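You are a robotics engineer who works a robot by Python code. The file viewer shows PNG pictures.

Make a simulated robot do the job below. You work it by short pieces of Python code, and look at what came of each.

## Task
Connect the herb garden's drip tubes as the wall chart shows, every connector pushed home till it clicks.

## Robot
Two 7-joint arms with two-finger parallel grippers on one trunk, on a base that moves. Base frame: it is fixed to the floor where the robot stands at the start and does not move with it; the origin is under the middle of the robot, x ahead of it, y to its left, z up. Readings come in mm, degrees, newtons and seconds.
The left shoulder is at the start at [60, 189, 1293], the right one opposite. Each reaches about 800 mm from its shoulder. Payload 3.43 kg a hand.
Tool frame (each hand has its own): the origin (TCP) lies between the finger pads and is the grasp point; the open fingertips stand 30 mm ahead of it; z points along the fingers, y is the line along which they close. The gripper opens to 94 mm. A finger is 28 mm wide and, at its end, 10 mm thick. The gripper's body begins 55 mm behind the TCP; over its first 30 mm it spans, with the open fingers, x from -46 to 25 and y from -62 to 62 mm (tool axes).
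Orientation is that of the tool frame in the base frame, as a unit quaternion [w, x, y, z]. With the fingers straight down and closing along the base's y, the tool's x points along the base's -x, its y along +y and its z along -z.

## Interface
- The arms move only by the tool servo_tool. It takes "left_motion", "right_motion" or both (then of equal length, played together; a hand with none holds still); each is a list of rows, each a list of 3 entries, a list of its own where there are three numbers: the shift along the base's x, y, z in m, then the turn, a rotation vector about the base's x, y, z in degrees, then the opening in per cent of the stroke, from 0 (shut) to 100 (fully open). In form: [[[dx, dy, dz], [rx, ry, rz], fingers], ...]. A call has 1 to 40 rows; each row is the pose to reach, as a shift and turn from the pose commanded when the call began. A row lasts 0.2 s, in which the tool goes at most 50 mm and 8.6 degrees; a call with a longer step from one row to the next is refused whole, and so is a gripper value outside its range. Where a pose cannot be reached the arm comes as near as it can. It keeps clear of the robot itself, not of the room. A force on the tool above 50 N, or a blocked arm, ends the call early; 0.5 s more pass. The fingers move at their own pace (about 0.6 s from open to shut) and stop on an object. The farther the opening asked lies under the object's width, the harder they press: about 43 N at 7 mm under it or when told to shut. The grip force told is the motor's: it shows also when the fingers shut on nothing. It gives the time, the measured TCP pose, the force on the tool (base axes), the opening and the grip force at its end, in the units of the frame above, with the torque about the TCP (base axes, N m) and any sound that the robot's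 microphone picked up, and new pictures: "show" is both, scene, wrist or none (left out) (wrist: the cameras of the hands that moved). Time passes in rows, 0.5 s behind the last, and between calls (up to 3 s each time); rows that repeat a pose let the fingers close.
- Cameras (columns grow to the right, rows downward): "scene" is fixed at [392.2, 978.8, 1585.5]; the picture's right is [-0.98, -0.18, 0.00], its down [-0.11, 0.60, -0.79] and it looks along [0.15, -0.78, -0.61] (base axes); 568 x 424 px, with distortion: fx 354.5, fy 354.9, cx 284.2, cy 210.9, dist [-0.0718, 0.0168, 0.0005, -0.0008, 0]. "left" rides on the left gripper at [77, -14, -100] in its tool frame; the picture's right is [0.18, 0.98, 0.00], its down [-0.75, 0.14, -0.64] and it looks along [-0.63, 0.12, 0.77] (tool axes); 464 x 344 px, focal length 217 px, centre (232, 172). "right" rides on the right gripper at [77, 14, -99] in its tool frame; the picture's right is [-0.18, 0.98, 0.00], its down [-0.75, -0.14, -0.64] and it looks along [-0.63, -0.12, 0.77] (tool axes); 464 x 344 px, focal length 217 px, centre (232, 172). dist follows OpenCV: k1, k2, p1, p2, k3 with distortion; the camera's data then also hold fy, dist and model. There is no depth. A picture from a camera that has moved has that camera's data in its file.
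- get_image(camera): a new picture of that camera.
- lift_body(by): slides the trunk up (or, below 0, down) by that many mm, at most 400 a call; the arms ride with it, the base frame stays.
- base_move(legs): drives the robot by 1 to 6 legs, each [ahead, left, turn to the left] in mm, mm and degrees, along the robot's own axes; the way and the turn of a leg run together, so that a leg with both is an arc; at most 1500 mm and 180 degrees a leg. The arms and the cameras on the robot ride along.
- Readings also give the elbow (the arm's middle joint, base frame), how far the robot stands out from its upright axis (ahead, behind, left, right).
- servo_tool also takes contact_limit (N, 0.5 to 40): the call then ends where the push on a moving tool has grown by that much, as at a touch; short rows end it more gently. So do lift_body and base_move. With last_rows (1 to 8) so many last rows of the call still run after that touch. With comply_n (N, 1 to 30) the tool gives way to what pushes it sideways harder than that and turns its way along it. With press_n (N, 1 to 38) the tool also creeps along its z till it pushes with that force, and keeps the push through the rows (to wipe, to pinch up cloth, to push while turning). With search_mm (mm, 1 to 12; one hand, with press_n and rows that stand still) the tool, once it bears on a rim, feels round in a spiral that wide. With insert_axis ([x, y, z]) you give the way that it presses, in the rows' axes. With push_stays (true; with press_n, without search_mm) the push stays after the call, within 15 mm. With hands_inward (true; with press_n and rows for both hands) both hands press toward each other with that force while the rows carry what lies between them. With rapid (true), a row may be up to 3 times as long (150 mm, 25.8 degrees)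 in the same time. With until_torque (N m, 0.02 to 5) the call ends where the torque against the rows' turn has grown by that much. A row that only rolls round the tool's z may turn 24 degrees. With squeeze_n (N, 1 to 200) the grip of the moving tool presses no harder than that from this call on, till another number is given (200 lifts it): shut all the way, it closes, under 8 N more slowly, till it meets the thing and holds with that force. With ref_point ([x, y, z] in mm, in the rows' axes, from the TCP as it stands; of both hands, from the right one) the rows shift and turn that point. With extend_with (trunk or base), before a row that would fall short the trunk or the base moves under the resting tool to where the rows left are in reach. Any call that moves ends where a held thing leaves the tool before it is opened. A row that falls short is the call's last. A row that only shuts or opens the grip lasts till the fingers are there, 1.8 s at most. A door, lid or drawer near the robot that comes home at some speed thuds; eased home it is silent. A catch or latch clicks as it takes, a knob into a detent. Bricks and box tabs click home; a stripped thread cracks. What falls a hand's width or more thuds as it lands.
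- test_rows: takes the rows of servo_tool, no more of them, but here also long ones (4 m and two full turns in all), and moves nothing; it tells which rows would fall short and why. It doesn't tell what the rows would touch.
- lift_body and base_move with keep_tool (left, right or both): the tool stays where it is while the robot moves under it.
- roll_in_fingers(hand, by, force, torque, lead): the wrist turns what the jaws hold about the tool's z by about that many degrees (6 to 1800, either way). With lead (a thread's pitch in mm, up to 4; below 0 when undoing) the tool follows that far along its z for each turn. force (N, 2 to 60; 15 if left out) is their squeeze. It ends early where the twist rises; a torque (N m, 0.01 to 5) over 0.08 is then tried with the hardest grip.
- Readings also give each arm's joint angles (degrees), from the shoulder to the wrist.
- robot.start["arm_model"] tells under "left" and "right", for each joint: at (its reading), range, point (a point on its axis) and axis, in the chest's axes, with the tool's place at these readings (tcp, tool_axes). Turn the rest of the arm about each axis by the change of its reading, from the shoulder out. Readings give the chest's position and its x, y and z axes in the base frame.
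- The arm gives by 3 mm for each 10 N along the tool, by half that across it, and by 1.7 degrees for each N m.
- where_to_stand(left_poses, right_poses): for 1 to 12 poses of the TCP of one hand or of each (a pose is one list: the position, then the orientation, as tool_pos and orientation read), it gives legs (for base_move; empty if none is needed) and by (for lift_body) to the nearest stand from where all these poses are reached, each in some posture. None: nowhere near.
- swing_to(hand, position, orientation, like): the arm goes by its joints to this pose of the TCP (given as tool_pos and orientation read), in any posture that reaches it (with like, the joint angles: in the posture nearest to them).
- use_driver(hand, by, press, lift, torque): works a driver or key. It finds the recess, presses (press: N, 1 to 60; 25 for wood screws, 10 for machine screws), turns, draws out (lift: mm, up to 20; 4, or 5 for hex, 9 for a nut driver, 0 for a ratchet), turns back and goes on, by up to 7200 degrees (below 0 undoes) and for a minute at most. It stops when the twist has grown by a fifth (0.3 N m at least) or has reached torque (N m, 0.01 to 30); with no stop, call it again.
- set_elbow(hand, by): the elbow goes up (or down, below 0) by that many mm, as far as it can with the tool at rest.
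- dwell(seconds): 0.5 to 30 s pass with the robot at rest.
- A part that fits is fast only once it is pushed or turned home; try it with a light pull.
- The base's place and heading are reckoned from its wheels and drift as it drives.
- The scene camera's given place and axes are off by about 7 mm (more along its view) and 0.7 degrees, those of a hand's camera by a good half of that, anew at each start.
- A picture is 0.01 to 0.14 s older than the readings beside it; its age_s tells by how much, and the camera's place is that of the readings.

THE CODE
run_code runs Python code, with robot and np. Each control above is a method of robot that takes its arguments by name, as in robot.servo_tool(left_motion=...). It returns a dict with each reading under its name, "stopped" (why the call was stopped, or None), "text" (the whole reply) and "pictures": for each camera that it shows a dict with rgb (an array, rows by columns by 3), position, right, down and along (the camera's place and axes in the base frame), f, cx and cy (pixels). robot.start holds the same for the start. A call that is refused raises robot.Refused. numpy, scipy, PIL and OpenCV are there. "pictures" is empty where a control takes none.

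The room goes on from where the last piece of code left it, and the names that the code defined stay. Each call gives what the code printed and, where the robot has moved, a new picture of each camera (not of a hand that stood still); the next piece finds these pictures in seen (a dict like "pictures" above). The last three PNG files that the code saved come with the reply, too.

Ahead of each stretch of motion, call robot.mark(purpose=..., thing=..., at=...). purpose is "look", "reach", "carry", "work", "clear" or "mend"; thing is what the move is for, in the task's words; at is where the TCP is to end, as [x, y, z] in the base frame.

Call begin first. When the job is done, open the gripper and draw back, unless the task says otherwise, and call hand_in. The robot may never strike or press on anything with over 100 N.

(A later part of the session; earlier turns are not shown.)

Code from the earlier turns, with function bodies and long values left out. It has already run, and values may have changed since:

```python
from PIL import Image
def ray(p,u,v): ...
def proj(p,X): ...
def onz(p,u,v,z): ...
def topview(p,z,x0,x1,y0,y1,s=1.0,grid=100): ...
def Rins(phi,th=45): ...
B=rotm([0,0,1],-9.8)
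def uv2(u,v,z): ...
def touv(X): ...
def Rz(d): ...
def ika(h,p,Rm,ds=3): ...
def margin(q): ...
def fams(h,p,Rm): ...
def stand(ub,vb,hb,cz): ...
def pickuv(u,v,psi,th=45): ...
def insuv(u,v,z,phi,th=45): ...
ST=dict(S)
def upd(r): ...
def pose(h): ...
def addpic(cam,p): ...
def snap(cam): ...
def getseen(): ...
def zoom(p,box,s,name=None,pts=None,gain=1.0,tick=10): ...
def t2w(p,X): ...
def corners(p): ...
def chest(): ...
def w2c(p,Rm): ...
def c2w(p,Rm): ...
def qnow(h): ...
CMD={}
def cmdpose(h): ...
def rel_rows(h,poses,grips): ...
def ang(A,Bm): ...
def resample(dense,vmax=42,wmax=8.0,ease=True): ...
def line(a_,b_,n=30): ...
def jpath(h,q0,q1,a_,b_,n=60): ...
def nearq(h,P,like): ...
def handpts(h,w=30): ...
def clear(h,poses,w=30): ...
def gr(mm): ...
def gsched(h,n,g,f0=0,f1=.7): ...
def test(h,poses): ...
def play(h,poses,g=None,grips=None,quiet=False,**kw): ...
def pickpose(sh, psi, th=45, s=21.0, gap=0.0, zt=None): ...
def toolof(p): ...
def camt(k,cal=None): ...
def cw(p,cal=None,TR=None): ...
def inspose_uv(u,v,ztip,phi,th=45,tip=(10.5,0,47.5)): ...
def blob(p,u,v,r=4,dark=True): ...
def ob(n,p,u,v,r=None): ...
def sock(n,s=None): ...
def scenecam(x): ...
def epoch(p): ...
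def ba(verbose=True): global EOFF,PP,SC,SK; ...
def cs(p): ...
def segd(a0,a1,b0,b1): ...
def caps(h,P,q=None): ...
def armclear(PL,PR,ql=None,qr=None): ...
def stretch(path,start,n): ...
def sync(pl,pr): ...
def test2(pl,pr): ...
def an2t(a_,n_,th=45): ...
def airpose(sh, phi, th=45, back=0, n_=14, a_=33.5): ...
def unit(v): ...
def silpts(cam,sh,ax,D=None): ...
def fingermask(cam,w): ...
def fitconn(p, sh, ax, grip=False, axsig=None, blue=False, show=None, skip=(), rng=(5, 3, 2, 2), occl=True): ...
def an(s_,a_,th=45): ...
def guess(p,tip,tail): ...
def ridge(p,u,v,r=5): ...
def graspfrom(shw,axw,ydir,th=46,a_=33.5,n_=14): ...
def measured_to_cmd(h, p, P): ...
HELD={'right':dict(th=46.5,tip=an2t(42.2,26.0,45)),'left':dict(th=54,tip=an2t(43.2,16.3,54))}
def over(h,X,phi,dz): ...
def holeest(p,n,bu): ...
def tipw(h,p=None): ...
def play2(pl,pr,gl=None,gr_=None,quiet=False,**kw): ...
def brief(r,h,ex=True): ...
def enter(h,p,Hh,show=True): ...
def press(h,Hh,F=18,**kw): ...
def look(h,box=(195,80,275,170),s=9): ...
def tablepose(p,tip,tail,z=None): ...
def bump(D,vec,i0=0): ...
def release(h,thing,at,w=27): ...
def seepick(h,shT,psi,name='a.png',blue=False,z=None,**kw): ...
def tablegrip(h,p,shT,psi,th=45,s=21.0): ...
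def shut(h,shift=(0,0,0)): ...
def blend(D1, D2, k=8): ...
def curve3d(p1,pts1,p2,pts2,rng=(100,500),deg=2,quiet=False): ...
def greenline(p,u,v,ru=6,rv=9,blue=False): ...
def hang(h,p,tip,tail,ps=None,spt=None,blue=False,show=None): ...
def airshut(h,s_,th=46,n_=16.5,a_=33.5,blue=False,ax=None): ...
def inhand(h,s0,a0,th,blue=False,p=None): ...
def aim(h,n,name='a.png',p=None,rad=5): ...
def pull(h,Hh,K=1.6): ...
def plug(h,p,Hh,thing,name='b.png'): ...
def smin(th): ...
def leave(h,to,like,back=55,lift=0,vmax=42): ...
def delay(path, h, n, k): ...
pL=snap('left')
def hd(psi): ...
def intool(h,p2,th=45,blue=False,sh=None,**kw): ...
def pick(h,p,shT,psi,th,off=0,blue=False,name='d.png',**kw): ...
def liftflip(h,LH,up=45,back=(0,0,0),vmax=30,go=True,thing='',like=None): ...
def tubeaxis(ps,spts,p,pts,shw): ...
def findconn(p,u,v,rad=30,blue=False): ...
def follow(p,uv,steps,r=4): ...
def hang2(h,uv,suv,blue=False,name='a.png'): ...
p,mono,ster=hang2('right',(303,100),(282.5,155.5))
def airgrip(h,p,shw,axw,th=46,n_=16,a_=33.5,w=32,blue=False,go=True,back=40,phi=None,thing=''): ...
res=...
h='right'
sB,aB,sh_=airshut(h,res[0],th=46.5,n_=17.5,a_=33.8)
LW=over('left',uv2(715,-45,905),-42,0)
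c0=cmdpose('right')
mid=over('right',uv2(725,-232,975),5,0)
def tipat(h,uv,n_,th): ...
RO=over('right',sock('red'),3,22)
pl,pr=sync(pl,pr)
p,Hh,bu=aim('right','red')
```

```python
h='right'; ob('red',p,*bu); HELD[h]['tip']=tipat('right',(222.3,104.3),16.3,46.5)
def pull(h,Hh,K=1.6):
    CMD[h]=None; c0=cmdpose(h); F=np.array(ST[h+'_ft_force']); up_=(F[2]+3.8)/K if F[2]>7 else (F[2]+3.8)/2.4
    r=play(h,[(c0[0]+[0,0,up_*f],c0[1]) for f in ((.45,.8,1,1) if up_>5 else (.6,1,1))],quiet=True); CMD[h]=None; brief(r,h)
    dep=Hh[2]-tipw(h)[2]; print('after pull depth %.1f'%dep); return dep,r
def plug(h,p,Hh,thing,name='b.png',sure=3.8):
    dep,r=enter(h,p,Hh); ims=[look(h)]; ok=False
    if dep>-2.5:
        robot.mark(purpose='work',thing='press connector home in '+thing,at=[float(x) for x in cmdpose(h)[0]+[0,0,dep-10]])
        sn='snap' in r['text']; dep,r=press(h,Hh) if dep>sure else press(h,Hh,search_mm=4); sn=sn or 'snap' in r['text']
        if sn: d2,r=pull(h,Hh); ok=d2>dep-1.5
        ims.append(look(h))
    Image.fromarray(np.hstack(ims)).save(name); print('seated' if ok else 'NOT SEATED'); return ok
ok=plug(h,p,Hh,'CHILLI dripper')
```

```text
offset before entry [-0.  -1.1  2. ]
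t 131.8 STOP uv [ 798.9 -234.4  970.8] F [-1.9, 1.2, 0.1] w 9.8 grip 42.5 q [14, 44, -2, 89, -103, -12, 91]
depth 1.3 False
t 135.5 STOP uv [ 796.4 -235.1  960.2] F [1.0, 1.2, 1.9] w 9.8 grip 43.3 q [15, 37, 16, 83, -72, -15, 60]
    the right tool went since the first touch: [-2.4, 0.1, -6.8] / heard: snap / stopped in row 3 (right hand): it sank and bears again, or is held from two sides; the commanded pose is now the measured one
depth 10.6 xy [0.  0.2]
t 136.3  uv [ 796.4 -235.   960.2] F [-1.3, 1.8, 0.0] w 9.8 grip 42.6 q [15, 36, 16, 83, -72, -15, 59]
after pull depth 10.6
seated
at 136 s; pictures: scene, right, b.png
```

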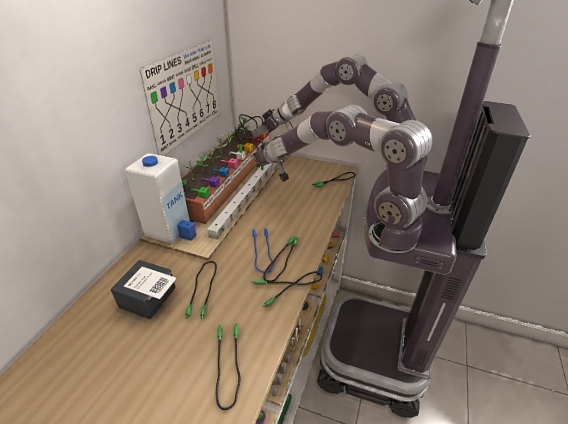

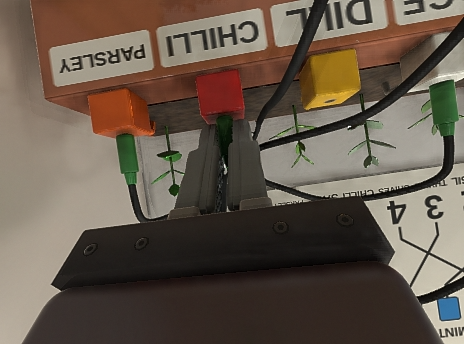

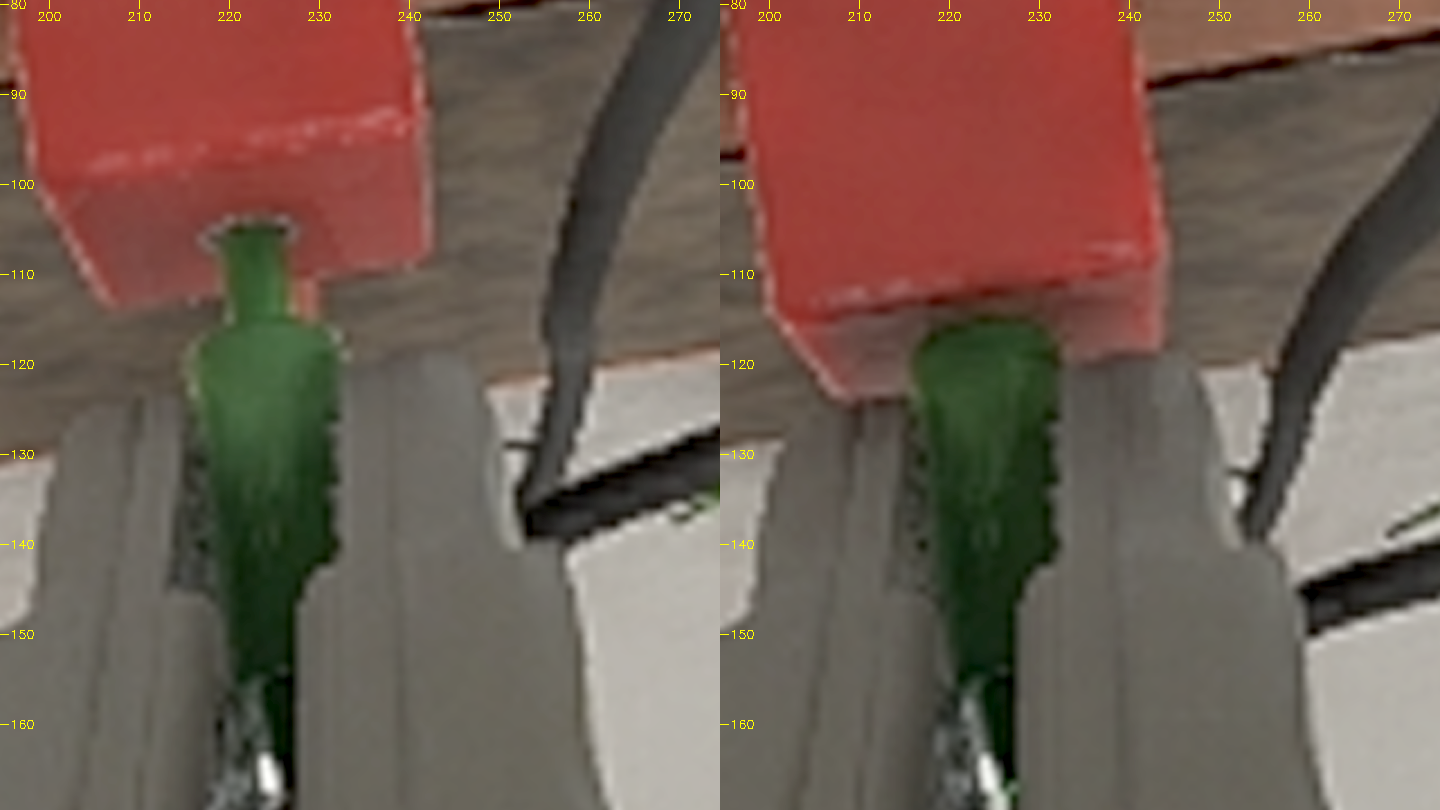

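```python
CMD[h]=None; c0=cmdpose(h); r=play(h,[(c0[0]+[0,0,2.2],c0[1])]*2); CMD[h]=None; print(Hh[2]-tipw(h)[2])
ps=snap('scene'); Image.fromarray(np.hstack([zoom(ps,(305,165,360,195),16),topview(cs(ps),808,380,560,-340,-160,2.666,50)[:480,:480]])).save('a.png')
zoom(pL,(320,0,400,40),10,'b.png')
c_=cs(ps); print([touv(onz(c_,u,v,808)) for u,v in [(312,183.5),(314,186),(323,183)]])
```

```text
t 136.9  uv [ 796.6 -234.9  960.3] F [-2.3, 2.7, -7.0] w 9.8 grip 43.2 q [15, 37, 15, 83, -73, -14, 61]
    err [ 0.2  0.  -2.1] 0.28
10.583350309648154
[array([ 532.9, -151. ,  808. ]), array([ 520. , -135.9,  808. ]), array([ 492. , -169.9,  808. ])]
at 137 s; pictures: scene, a.png, b.png
```

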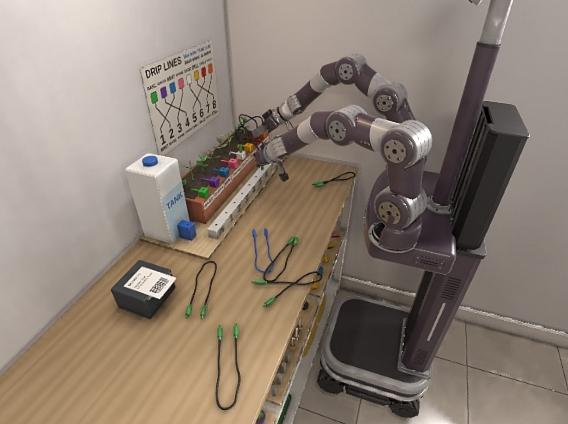

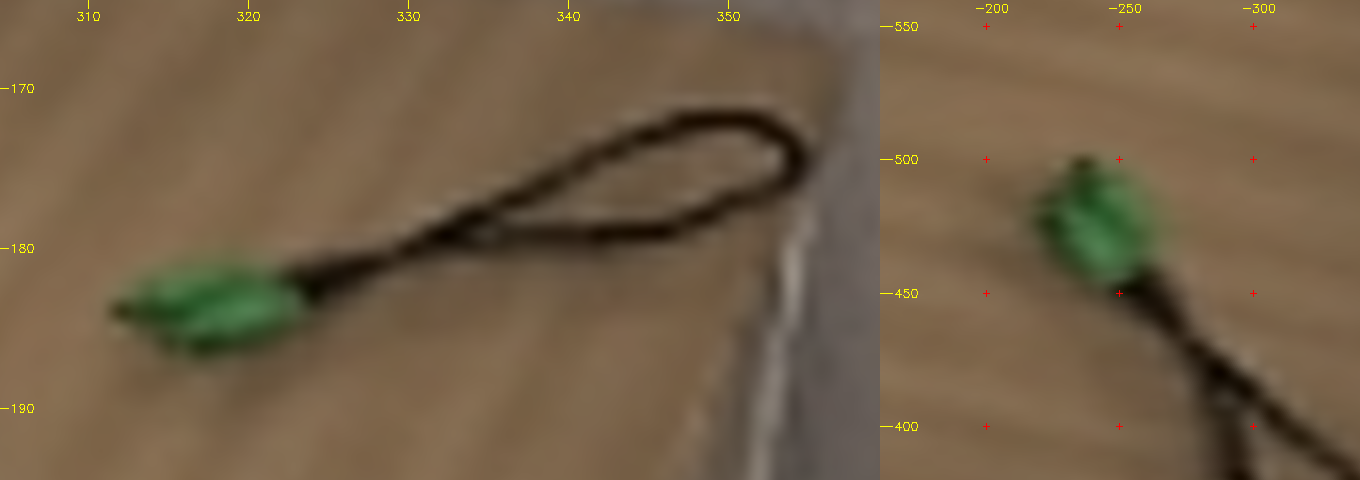

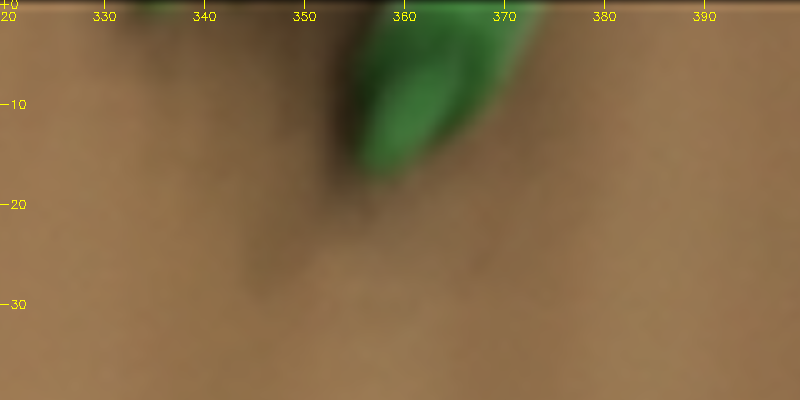

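```python
def leave(h,to,like,back=55,lift=0,vmax=42,flat=0):
    c0=cmdpose(h); z=c0[1][:,2]; zh=unit(np.r_[z[:2],0]); RB=(c0[0]-(z*(1-flat)+zh*flat)*back+[0,0,4],c0[1]); qb=nearq(h,RB,qnow(h)); q1=nearq(h,to,np.array(like)); print(qb,q1)
    D=blend(line(c0,RB,10),bump(jpath(h,qb,q1,RB,to),[0,0,lift]),3); return resample(D,vmax=vmax)
pk=pickpose(uv2(520,-150,806),42-9.8,th=52,s=12); hov=(pk[0]+[0,0,42],pk[1]); print(fams('right',*w2c(*hov)),fams('right',*w2c(*pk)),qnow('right'))
for like in ([25,5,60,100,95,45,25],[25,5,60,100,-85,-45,-155]):
    pr=leave('right',hov,like,back=80,lift=25,flat=.55); print(len(pr),clear('right',pr[1:]),test('right',pr+[pk]))
    print([np.round(touv(p_)).astype(int).tolist() for p_,_ in pr[::3]])
```

```text
[([29, 5, 46, 118, 95, 36, 18], 19), ([29, 0, 54, 113, -90, -36, -157], 14)] [([29, 6, 60, 107, 99, 36, 13], 18), ([29, -5, 73, 98, -90, -36, -157], 13)] [ 14.7  36.7  15.2  83.4 -73.  -14.4  60.7]
[ 18.   14.9  33.6  89.4 -69.1 -17.4  54.2] [ 29.2  -2.2  56.  111.2  89.   35.7  24.6]
23 {'table': (37, 17), 'wall': (15, 6), 'planter': (64, 0), 'drip': (52, 0)} every row is in reach
[[777, -236, 968], [706, -263, 979], [659, -291, 955], [602, -294, 927], [548, -273, 900], [510, -233, 882], [496, -192, 874], [503, -165, 874]]
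[ 18.   14.9  33.6  89.4 -69.1 -17.4  54.2] [  29.2   -2.2   56.   111.2  -91.   -35.7 -155.4]
30 {'table': (42, 28), 'wall': (21, 13), 'planter': (64, 0), 'drip': (52, 0)} every row is in reach
[[778, -236, 967], [713, -237, 983], [692, -234, 975], [669, -229, 966], [646, -222, 956], [622, -215, 944], [597, -206, 931], [571, -195, 915], [545, -183, 899], [519, -170, 883]]
at 137 s; pictures: scene
```

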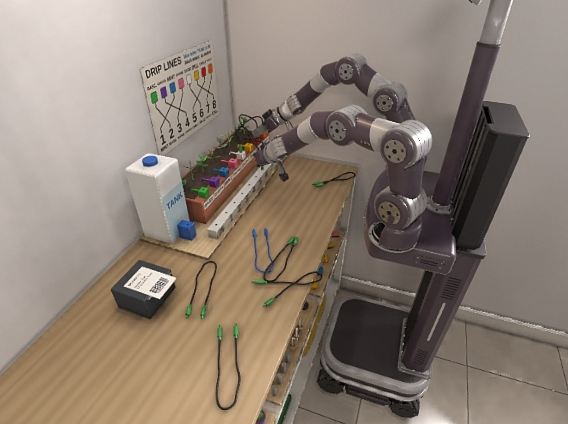

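```python
def leave(h,to,like,back=55,bow=(0,0,0),vmax=42,flat=0):
    c0=cmdpose(h); z=c0[1][:,2]; zh=unit(np.r_[z[:2],0]); RB=(c0[0]-(z*(1-flat)+zh*flat)*back+[0,0,4],c0[1]); qb=nearq(h,RB,qnow(h)); q1=nearq(h,to,np.array(like)); print(qb,q1)
    D=blend(line(c0,RB,10),bump(jpath(h,qb,q1,RB,to),B@np.array(bow,float)),3); return resample(D,vmax=vmax)
pr=leave('right',hov,[25,5,60,100,95,45,25],back=85,bow=(0,55,25),flat=.55)
LO_=over('left',sock('p5'),-35,20); pl=delay(resample(line(cmdpose('left'),LO_),vmax=10),'left',len(pr),len(pr)-9)
test2(pl,pr); print(min(armclear(a_,b_) for a_,b_ in zip(pl,pr)),armclear(over('left',sock('p5'),-35,-10),hov)); print([np.round(touv(p_)).astype(int).tolist() for p_,_ in pr[::2]])
```

```text
[ 18.3  13.5  34.9  89.6 -69.5 -17.6  54.3] [ 29.2  -2.2  56.  111.2  89.   35.7  24.6]
arms [111, 111, 102, 90, 84, 84, 94, 116] L {'manifold': (30, 22), 'planter': (36, 22), 'drip': (42, 22), 'board': (69, 22)} R {'table': (37, 18), 'wall': (54, 5), 'planter': (35, 0), 'drip': (13, 0)}
every row is in reach
83.34127853712297 125.78553735197303
[[777, -236, 967], [715, -243, 985], [690, -252, 974], [657, -254, 957], [620, -249, 938], [582, -237, 919], [547, -219, 901], [519, -197, 887], [502, -177, 878], [495, -163, 874], [498, -159, 873], [506, -163, 875]]
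at 137 s; pictures: scene
```

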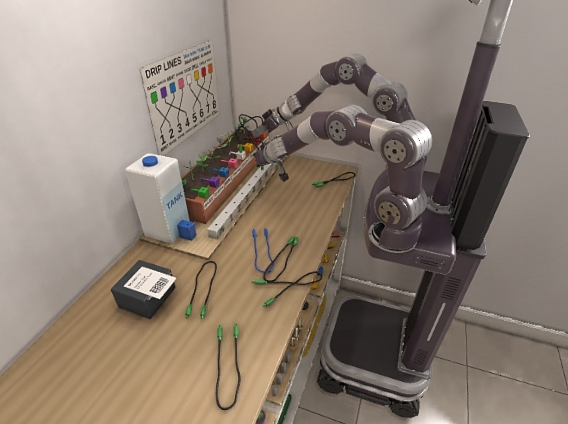

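```python
release('right','CHILLI connector',pr[3][0])
r=play('right',pr[:3]); OFFR=pose('right')[0]-pr[2][0]; CMD['right']=pr[2]
zoom(snap('scene'),(215,90,315,180),9,'a.png')
```

```text
t 139.4  uv [ 715.9 -243.1  988.7] F [0.3, -0.1, -0.3] w 26.6 grip 0.0 q [18, 16, 29, 95, -56, -16, 46]
    err [0.9 0.1 3.6] 0.91
at 139 s; pictures: scene, right, a.png
```

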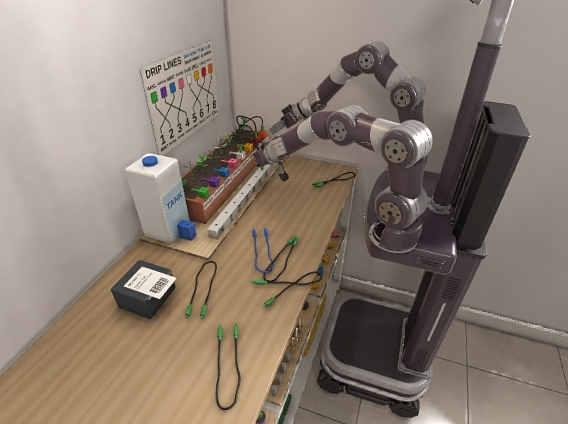

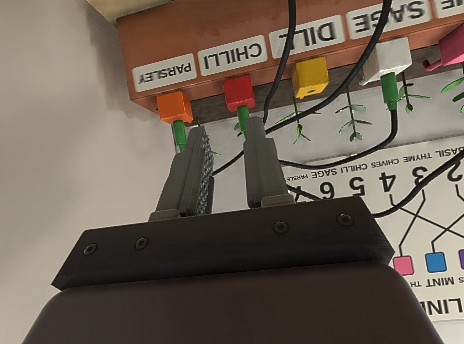

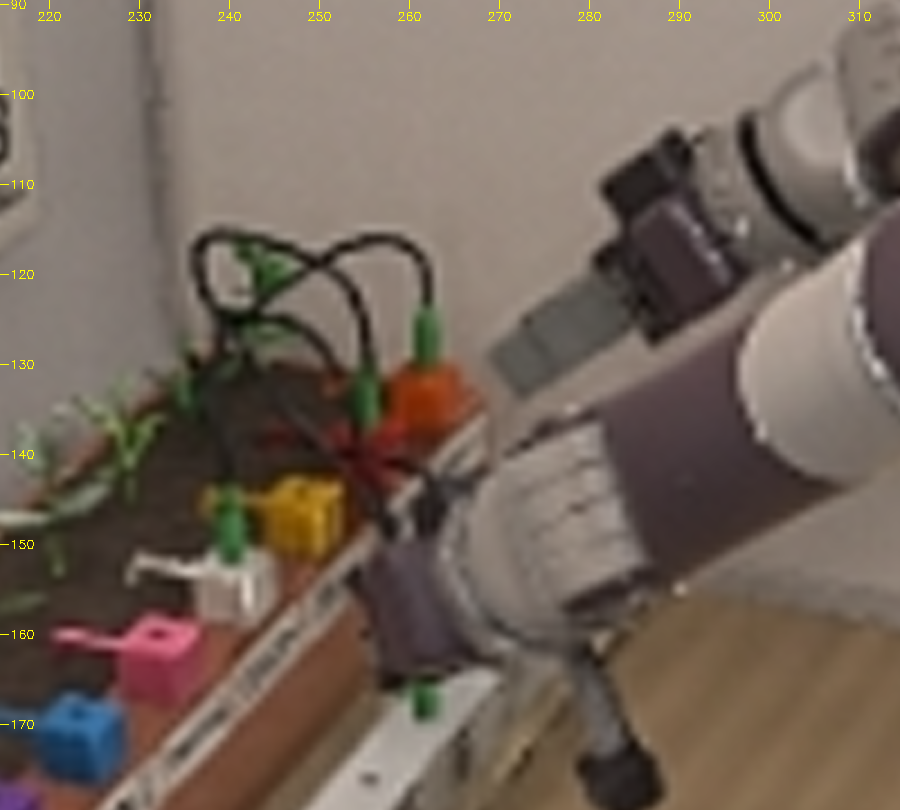

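```python
PY=getseen()
robot.mark(purpose='carry',thing='third black tube to port 5',at=[float(x) for x in over('left',sock('p5'),-35,-9)[0]])
r=play2(pl[3:],pr[3:]); CMD['right']=None
p,Hh,bu=aim('left','p5'); pT=snap('right'); zoom(pT,(170,70,300,210),7,'c.png',gain=1.3)
```

```text
left t 144.4  uv [719.8 -45.2 909.1] F [0.2, -1.1, 0.5] w 9.2 grip 42.7 q [-27, 19, 72, 38, 85, 6, -90]
    err [ 1.5  0.6 -0.7] 0.49
right t 144.4  uv [ 506.8 -163.7  878.9] F [-0.9, -0.6, 0.5] w 26.6 grip 0.1 q [29, -19, 77, 96, 74, 36, 43]
    err [ 1.1 -0.9  4.3] 0.86
p5 pred [235.5  80.7] seen [237.7  78.8] seen-model [-2.5  3.1  0. ] tip-hole [ 1.9 -1.6 18.8]
at 144 s; pictures: scene, right, left, a.png, c.png
```

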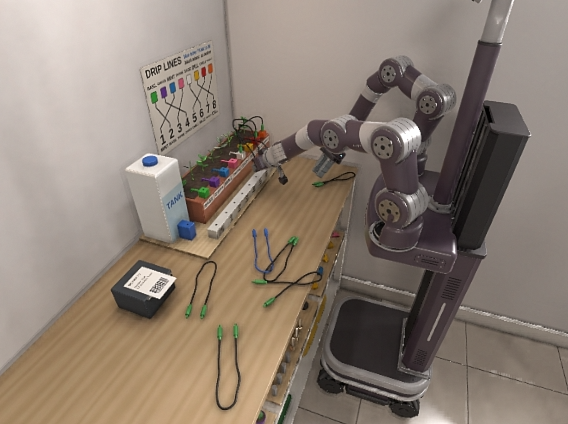

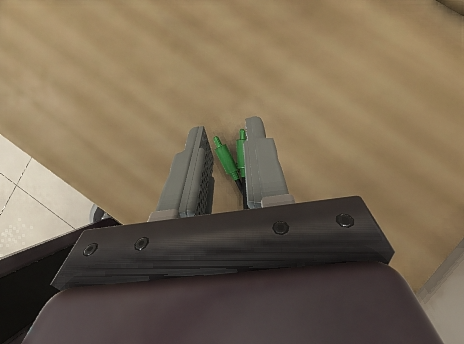

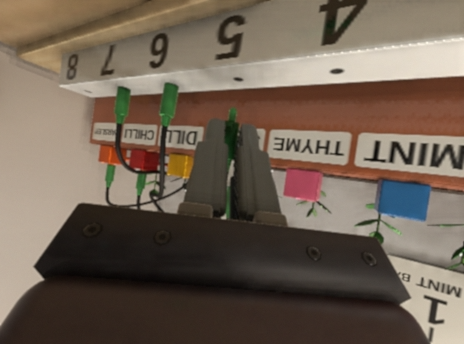

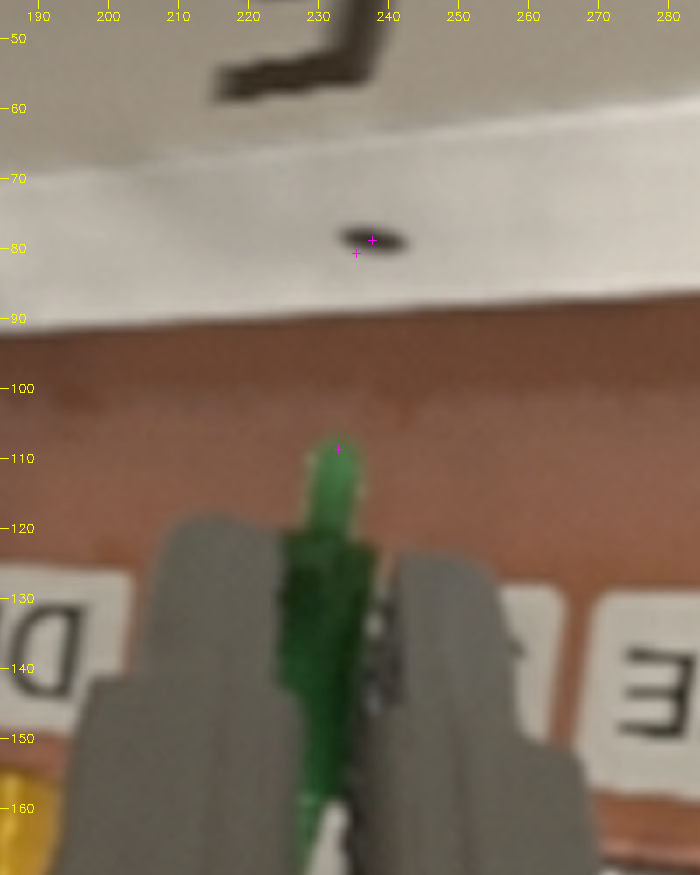

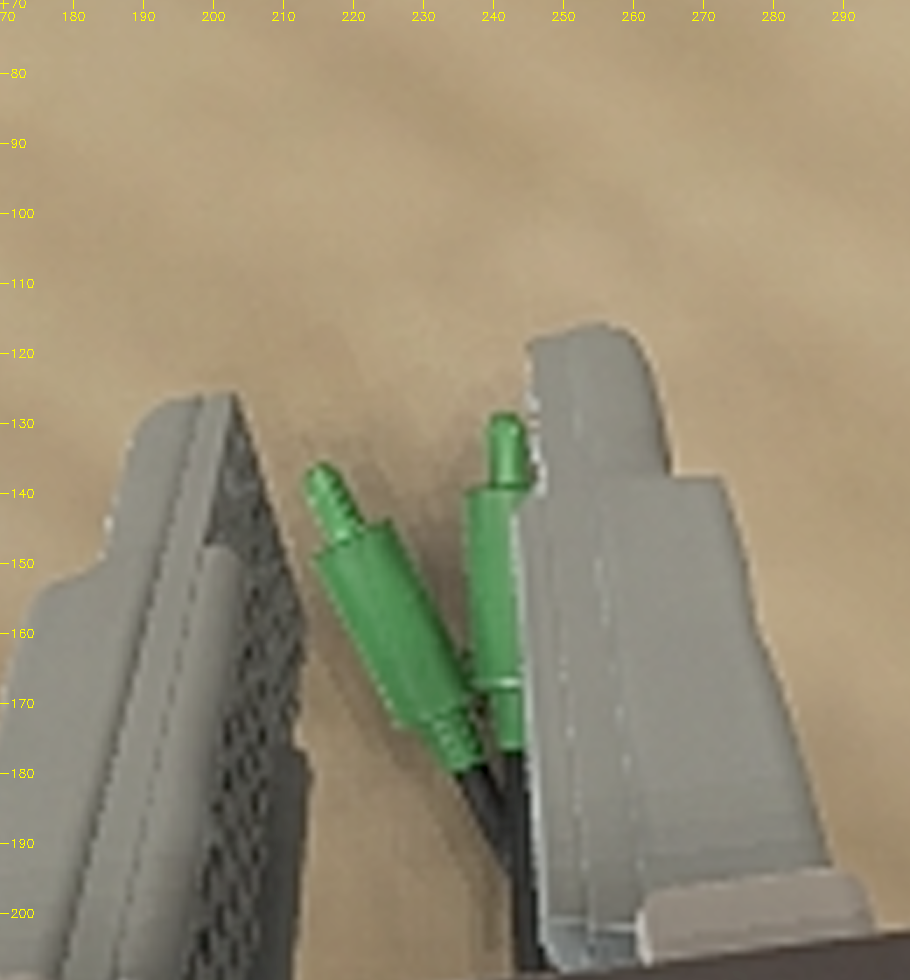

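```python
h='left'; ob('p5',p,*bu); HELD[h]['tip']=tipat(h,(232.7,107.4),HELD[h]['tip']@an2t(0,1,51)-1.2,51); print(an(HELD[h]['tip'],[0,0,1],51))
def pull(h,Hh,K=1.6):
    CMD[h]=None; c0=cmdpose(h); F=np.array(ST[h+'_ft_force']); up_=(F[2]+3.8)/K if F[2]>7 else (max(F[2],2)+4.5)/2.0
    r=play(h,[(c0[0]+[0,0,up_*f],c0[1]) for f in ((.45,.8,1,1) if up_>5 else (.6,1,1))],quiet=True); CMD[h]=None; brief(r,h)
    dep=Hh[2]-tipw(h)[2]; print('after pull depth %.1f'%dep); return dep,r
ok=plug(h,p,Hh,'port 5')
```

```text
a 41.2 n 25.6 y -0.4 th 0.0 side 0.0
offset before entry [-1.   1.2  3.5]
t 147.5 STOP uv [718.9 -44.2 886.5] F [-1.2, -0.6, 0.4] w 9.2 grip 42.8 q [-27, 21, 78, 30, 86, 6, -91]
depth 3.9 False
t 148.7  uv [719.4 -44.  877.4] F [0.3, -0.5, 10.7] w 9.2 grip 43.6 q [-27, 22, 80, 26, 86, 6, -92]
    heard: snap
depth 12.7 xy [0.8 0.4]
t 149.6  uv [719.5 -44.2 877.9] F [1.7, -2.8, -2.0] w 9.2 grip 42.6 q [-27, 22, 78, 29, 86, 6, -91]
after pull depth 12.7
seated
at 150 s; pictures: scene, left, b.png
```

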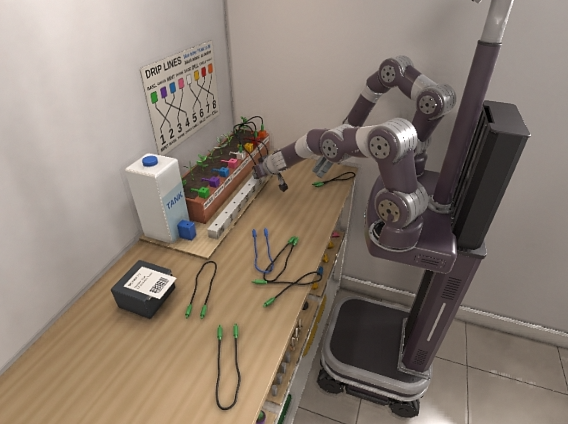

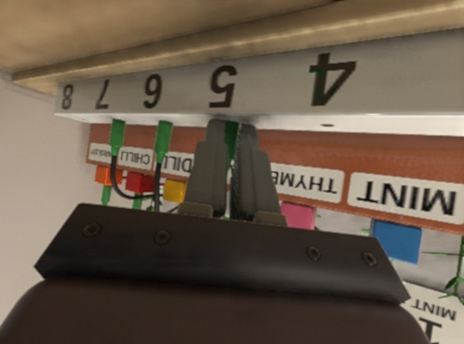

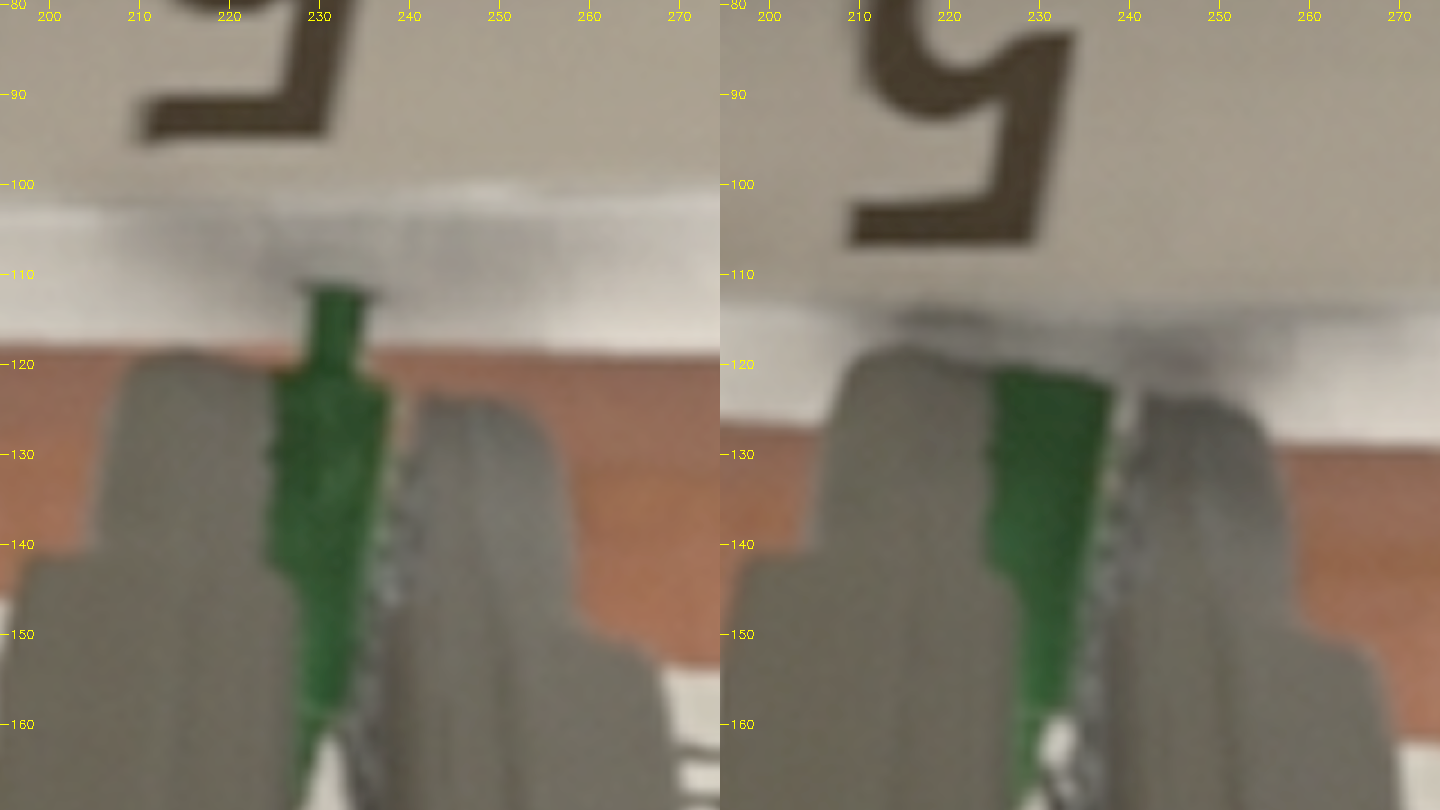

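```python
h='left'; LWt=(uv2(630,10,975),Rins(-55-9.8,45)); c0=cmdpose(h); RB=(c0[0]-c0[1][:,2]*45+B@[-12,8,0],c0[1])
pl=resample(blend(line(c0,RB,10),line(RB,LWt,20),3),vmax=30); print(clear(h,pl[1:]),[int(armclear(P_,cmdpose('right'))) for P_ in pl],test(h,pl))
release(h,'port 5 connector',LWt[0]); r=play(h,pl); CMD[h]=None
pT=snap('right')
shA,psA,l1_=tablepose(pT,(241.6,128.3),(242.5,177)); shN,psN,l2_=tablepose(pT,(214.7,135.5),(236.5,179.3))
print(touv(shA),psA+9.8,l1_,touv(shN),psN+9.8,l2_,'rel',Rz(-psA)@(shN-shA))
print(fams('right',*w2c(*pickpose(shA,psA,50,smin(50)))))
zoom(snap('left'),(0,0,464,230),3,'a.png',tick=50)
```

```text
{'table': (69, 0), 'manifold': (21, 0), 'planter': (66, 0), 'board': (59, 0)} [121, 114, 112, 115, 124, 130] every row is in reach
t 152.1  uv [628.5   9.9 977.6] F [0.1, -0.2, -0.5] w 27.3 grip 0.1 q [-19, -9, 74, 62, 64, 28, -88]
    err [-1.5  0.2  2.6] 0.27
[ 526.6 -153.4  806.1] 34.922752625637486 44.26787440123881 [ 510.8 -139.5  806.1] 60.37297558860189 45.07630698374858 rel [-5.  20.4  0. ]
[([31, -1, 69, 103, 105, 37, 12], 17), ([31, -6, 76, 99, -79, -37, -163], 8)]
at 152 s; pictures: scene, left, a.png
```

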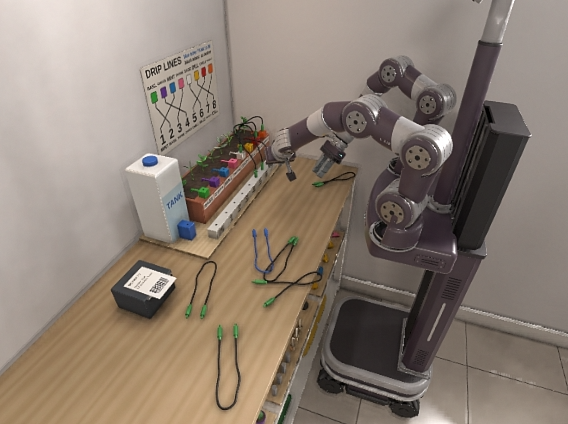

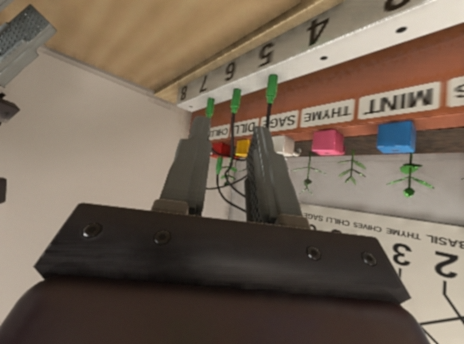

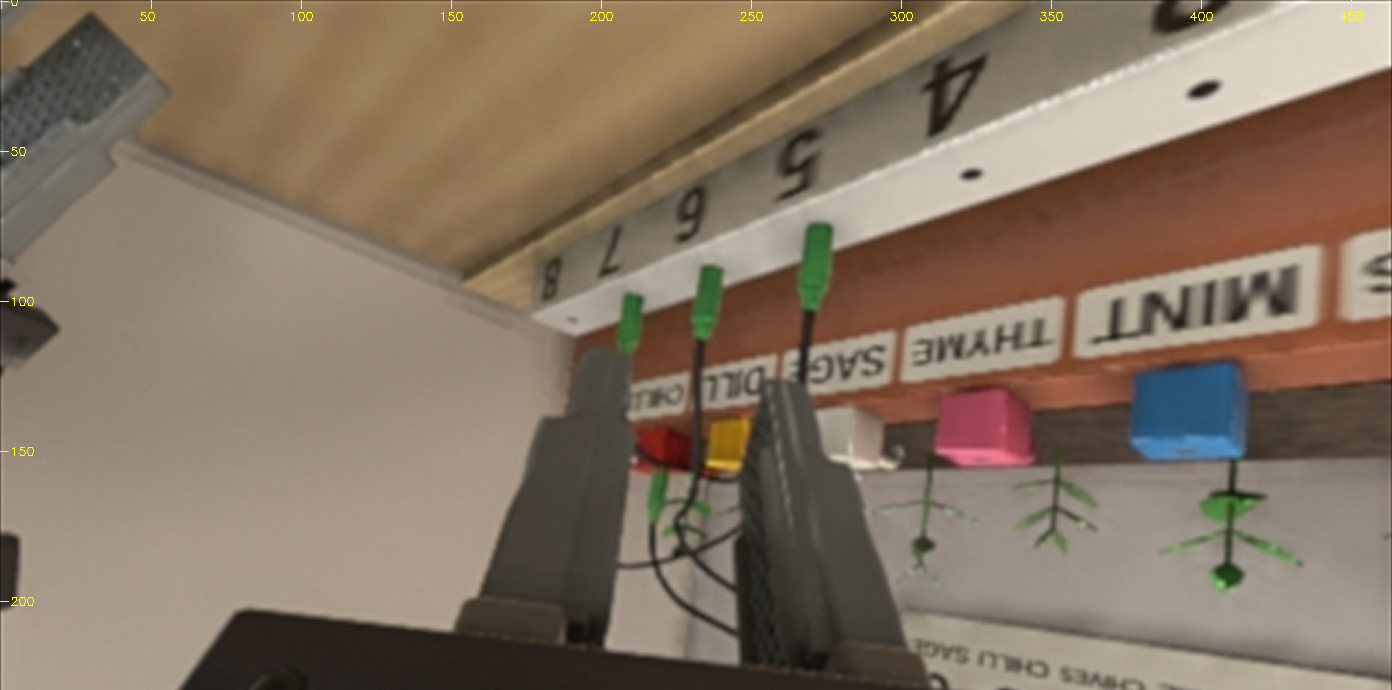

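```python
h='right'; TH=50
def vpose(ax,lat,gap): 
    P_=pickpose(shA+Rz(psA)@[0,lat-13.3,0],psA,TH,-ax,gap=gap); return P_
P0=measured_to_cmd(h,pT,vpose(5.5,8.2,0)); OFF=(P0[0]-vpose(5.5,8.2,0)[0],P0[1])
robot.mark(purpose='reach',thing='fourth black tube, connector for DILL',at=[float(x) for x in pickpose(shA,psA,TH,smin(TH))[0]])
path=resample(blend(line(cmdpose(h),(P0[0]+[0,0,24],P0[1]),15),line((P0[0]+[0,0,24],P0[1]),(P0[0]+[0,0,13],P0[1]),6),2),vmax=12,wmax=3); print(test(h,path+[P0]))
r=play(h,path)
r=play(h,resample(line(cmdpose(h),(P0[0]+[0,0,-3],P0[1])),vmax=2,ease=False),contact_limit=3)
p=snap(h); T,Rm=toolof(p); print('corner',(T+Rm@[-14,0,30])[2]); zoom(p,(180,90,290,210),8,'a.png',gain=1.3)
```

```text
every row is in reach
t 153.4  uv [ 527.  -159.6  845. ] F [-1.3, 0.4, 0.1] w 26.6 grip 0.0 q [26, -12, 83, 91, 95, 34, 30]
    err [0.  0.4 1. ] 0.48
t 155.6 STOP uv [ 526.4 -158.7  831.6] F [-0.2, 0.6, 0.5] w 26.6 grip 0.1 q [26, -11, 85, 88, 97, 34, 28]
    stopped in row 8 (right hand): the force on the tool changed by as much as was asked; the commanded pose now lies on the row's line, as far along as the tool got
    err [-0.4  1.4  3.6] 0.34
corner 799.7103593843221
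at 156 s; pictures: scene, right, a.png
```

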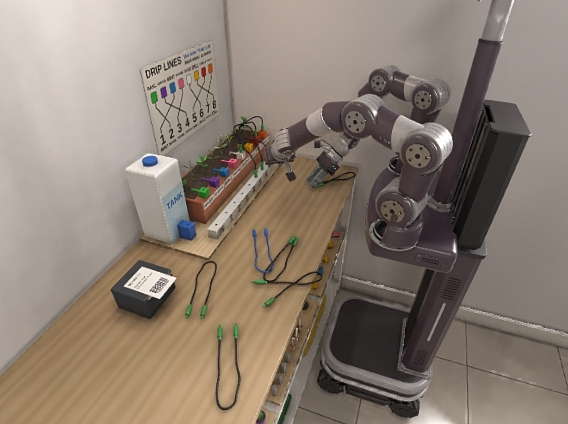

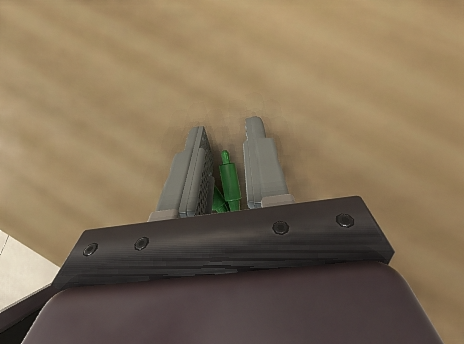

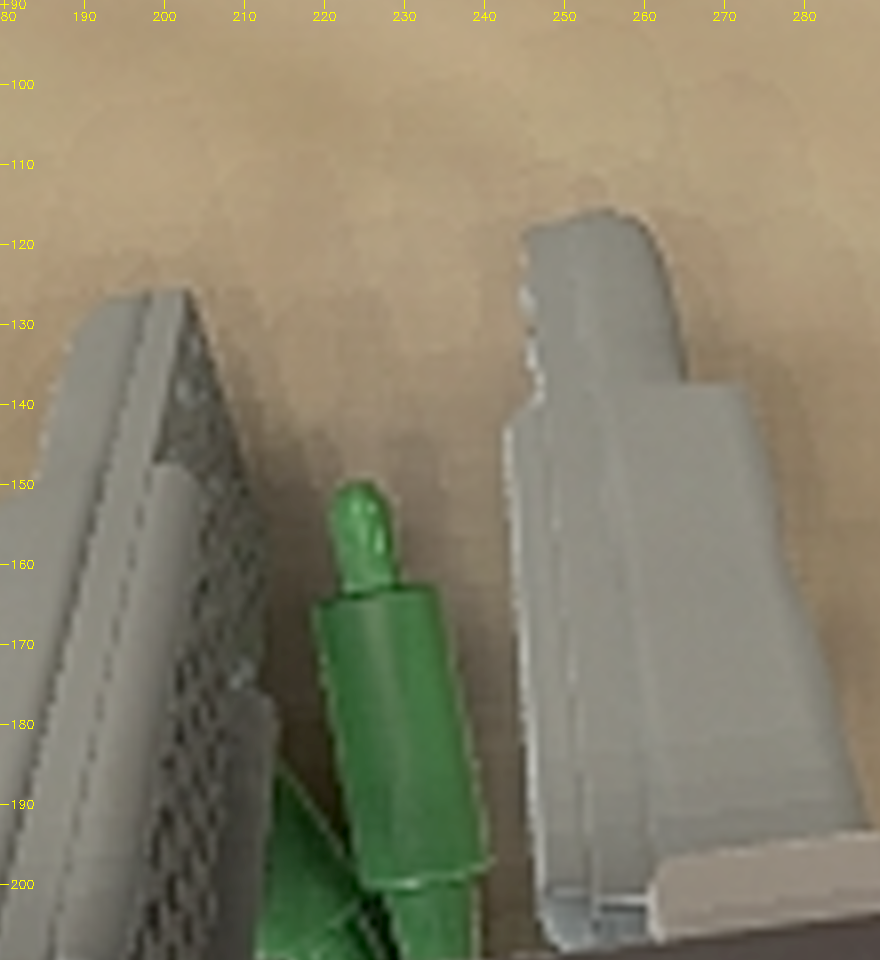

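```python
T,Rm=toolof(p); shA2,psA2,_=tablepose(p,(224,149.3),(233.8,211)); rel=Rm.T@(shA2-T); print(an(rel,[0,0,1],TH),psA2-psA)
CMD[h]=None; c0=cmdpose(h); Q=Rz(psA); s_now=(rel-[-14,0,30])@an2t(1,0,TH); tot=s_now-smin(TH); print(s_now,tot,rel[1])
way=[(0,0,.9),(-1,3.5,.9),(-1.5,7,.9),(-3,4,.9),(-6,.5,.9),(-10,-1,.9),(-14,-1,.9),(-18,-1,.9),(-22,-1,.9),(tot+2.5,-1,.9),(tot,-1,.9)]
r=play(h,[(c0[0]+Q@np.array(w),c0[1]) for w in way[1:]],contact_limit=6)
p=snap(h); zoom(p,(160,90,290,210),8,'a.png',gain=1.3)
```

```text
a 3.4 n 25.5 y -4.0 th 0.0 side 0.0 0.9303050619161475
-5.18723655896551 -27.836480966296893 -4.035796029384155
t 158.0  uv [ 505.2 -175.4  832.9] F [0.1, -0.7, 0.5] w 26.6 grip 0.1 q [32, -10, 83, 92, 95, 37, 23]
    err [ 1.1 -0.1  0.4] 0.19
at 158 s; pictures: scene, right, a.png
```

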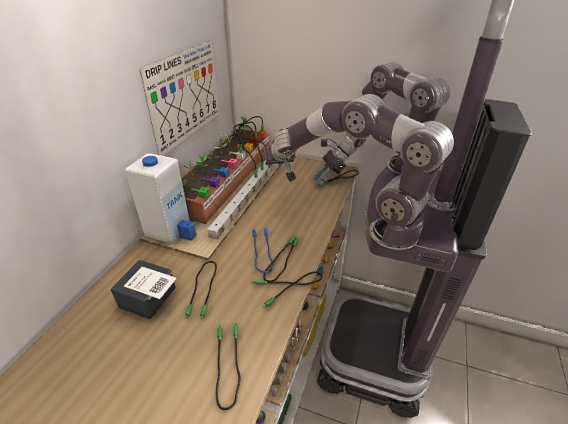

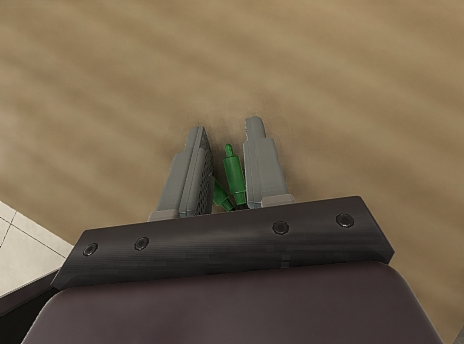

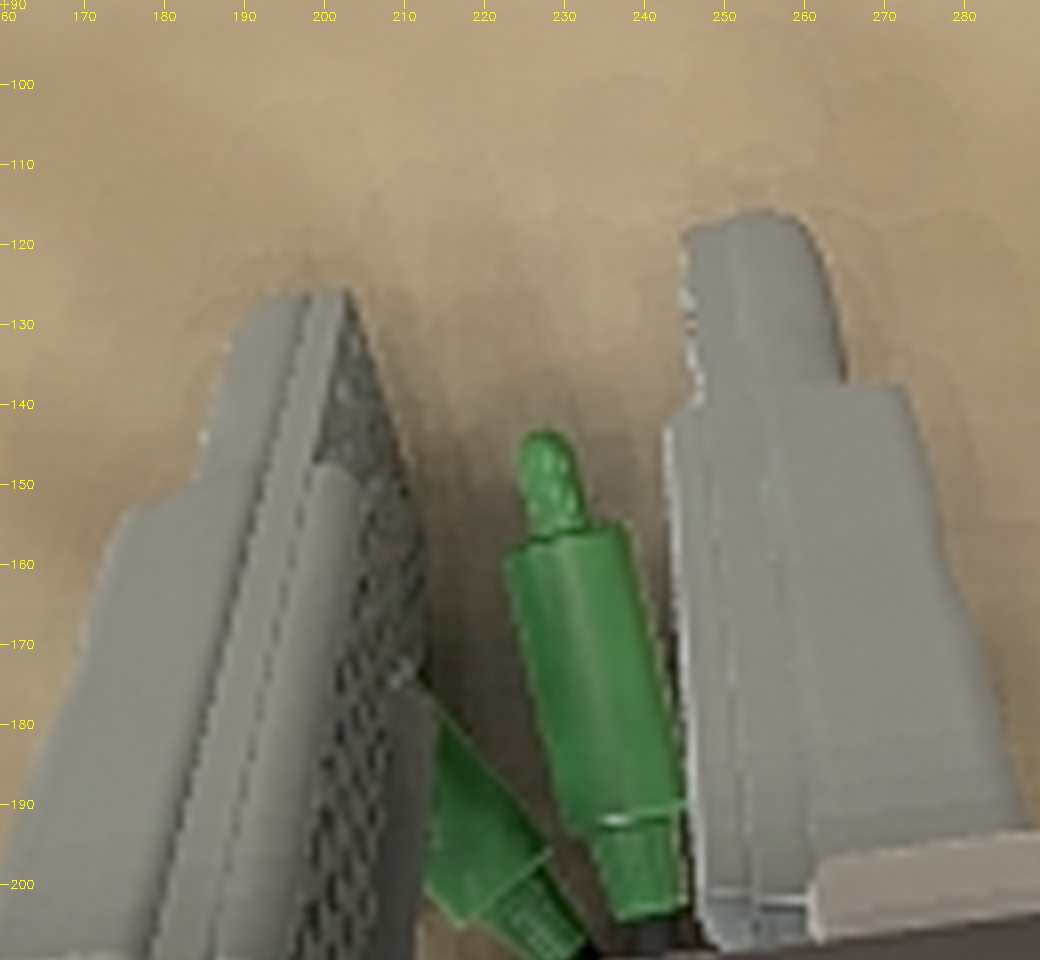

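```python
T,Rm=toolof(p); shA3,psA3,_=tablepose(p,(227.2,143),(240.5,203.5)); rel=Rm.T@(shA3-T); print(an(rel,[0,0,1],TH),psA3-psA,(rel-[-14,0,30])@an2t(1,0,TH))
robot.mark(purpose='mend',thing='part the fourth tube\'s two connectors',at=[float(x) for x in T+Q@[6,-30,0]])
c0=cmdpose(h); g0=c0[0]+Rm@[0,rel[1],0]+Q@[-1,0,0]
rows=[(g0,c0[1])]*3+[(g0+Q@np.array(w),c0[1]) for w in [(1,-5,3),(3,-15,4),(5,-25,3),(6,-30,0.3)]]+[(g0+Q@[6,-30,.3],c0[1])]*2
r=play(h,rows,grips=[0]*7+[gr(26)]*2)
p=snap(h); zoom(p,(160,90,290,210),8,'a.png',gain=1.3)
```

```text
a 7.7 n 27.1 y -0.7 th 0.0 side 0.0 4.440948536252581 -0.8686822249010273
t 160.2  uv [ 525.1 -197.1  835.3] F [-0.3, 0.1, -0.5] w 26.4 grip 0.0 q [33, -2, 78, 88, 92, 37, 26]
    err [ 0.  -0.5  2.5] 0.15
at 160 s; pictures: scene, right, a.png
```

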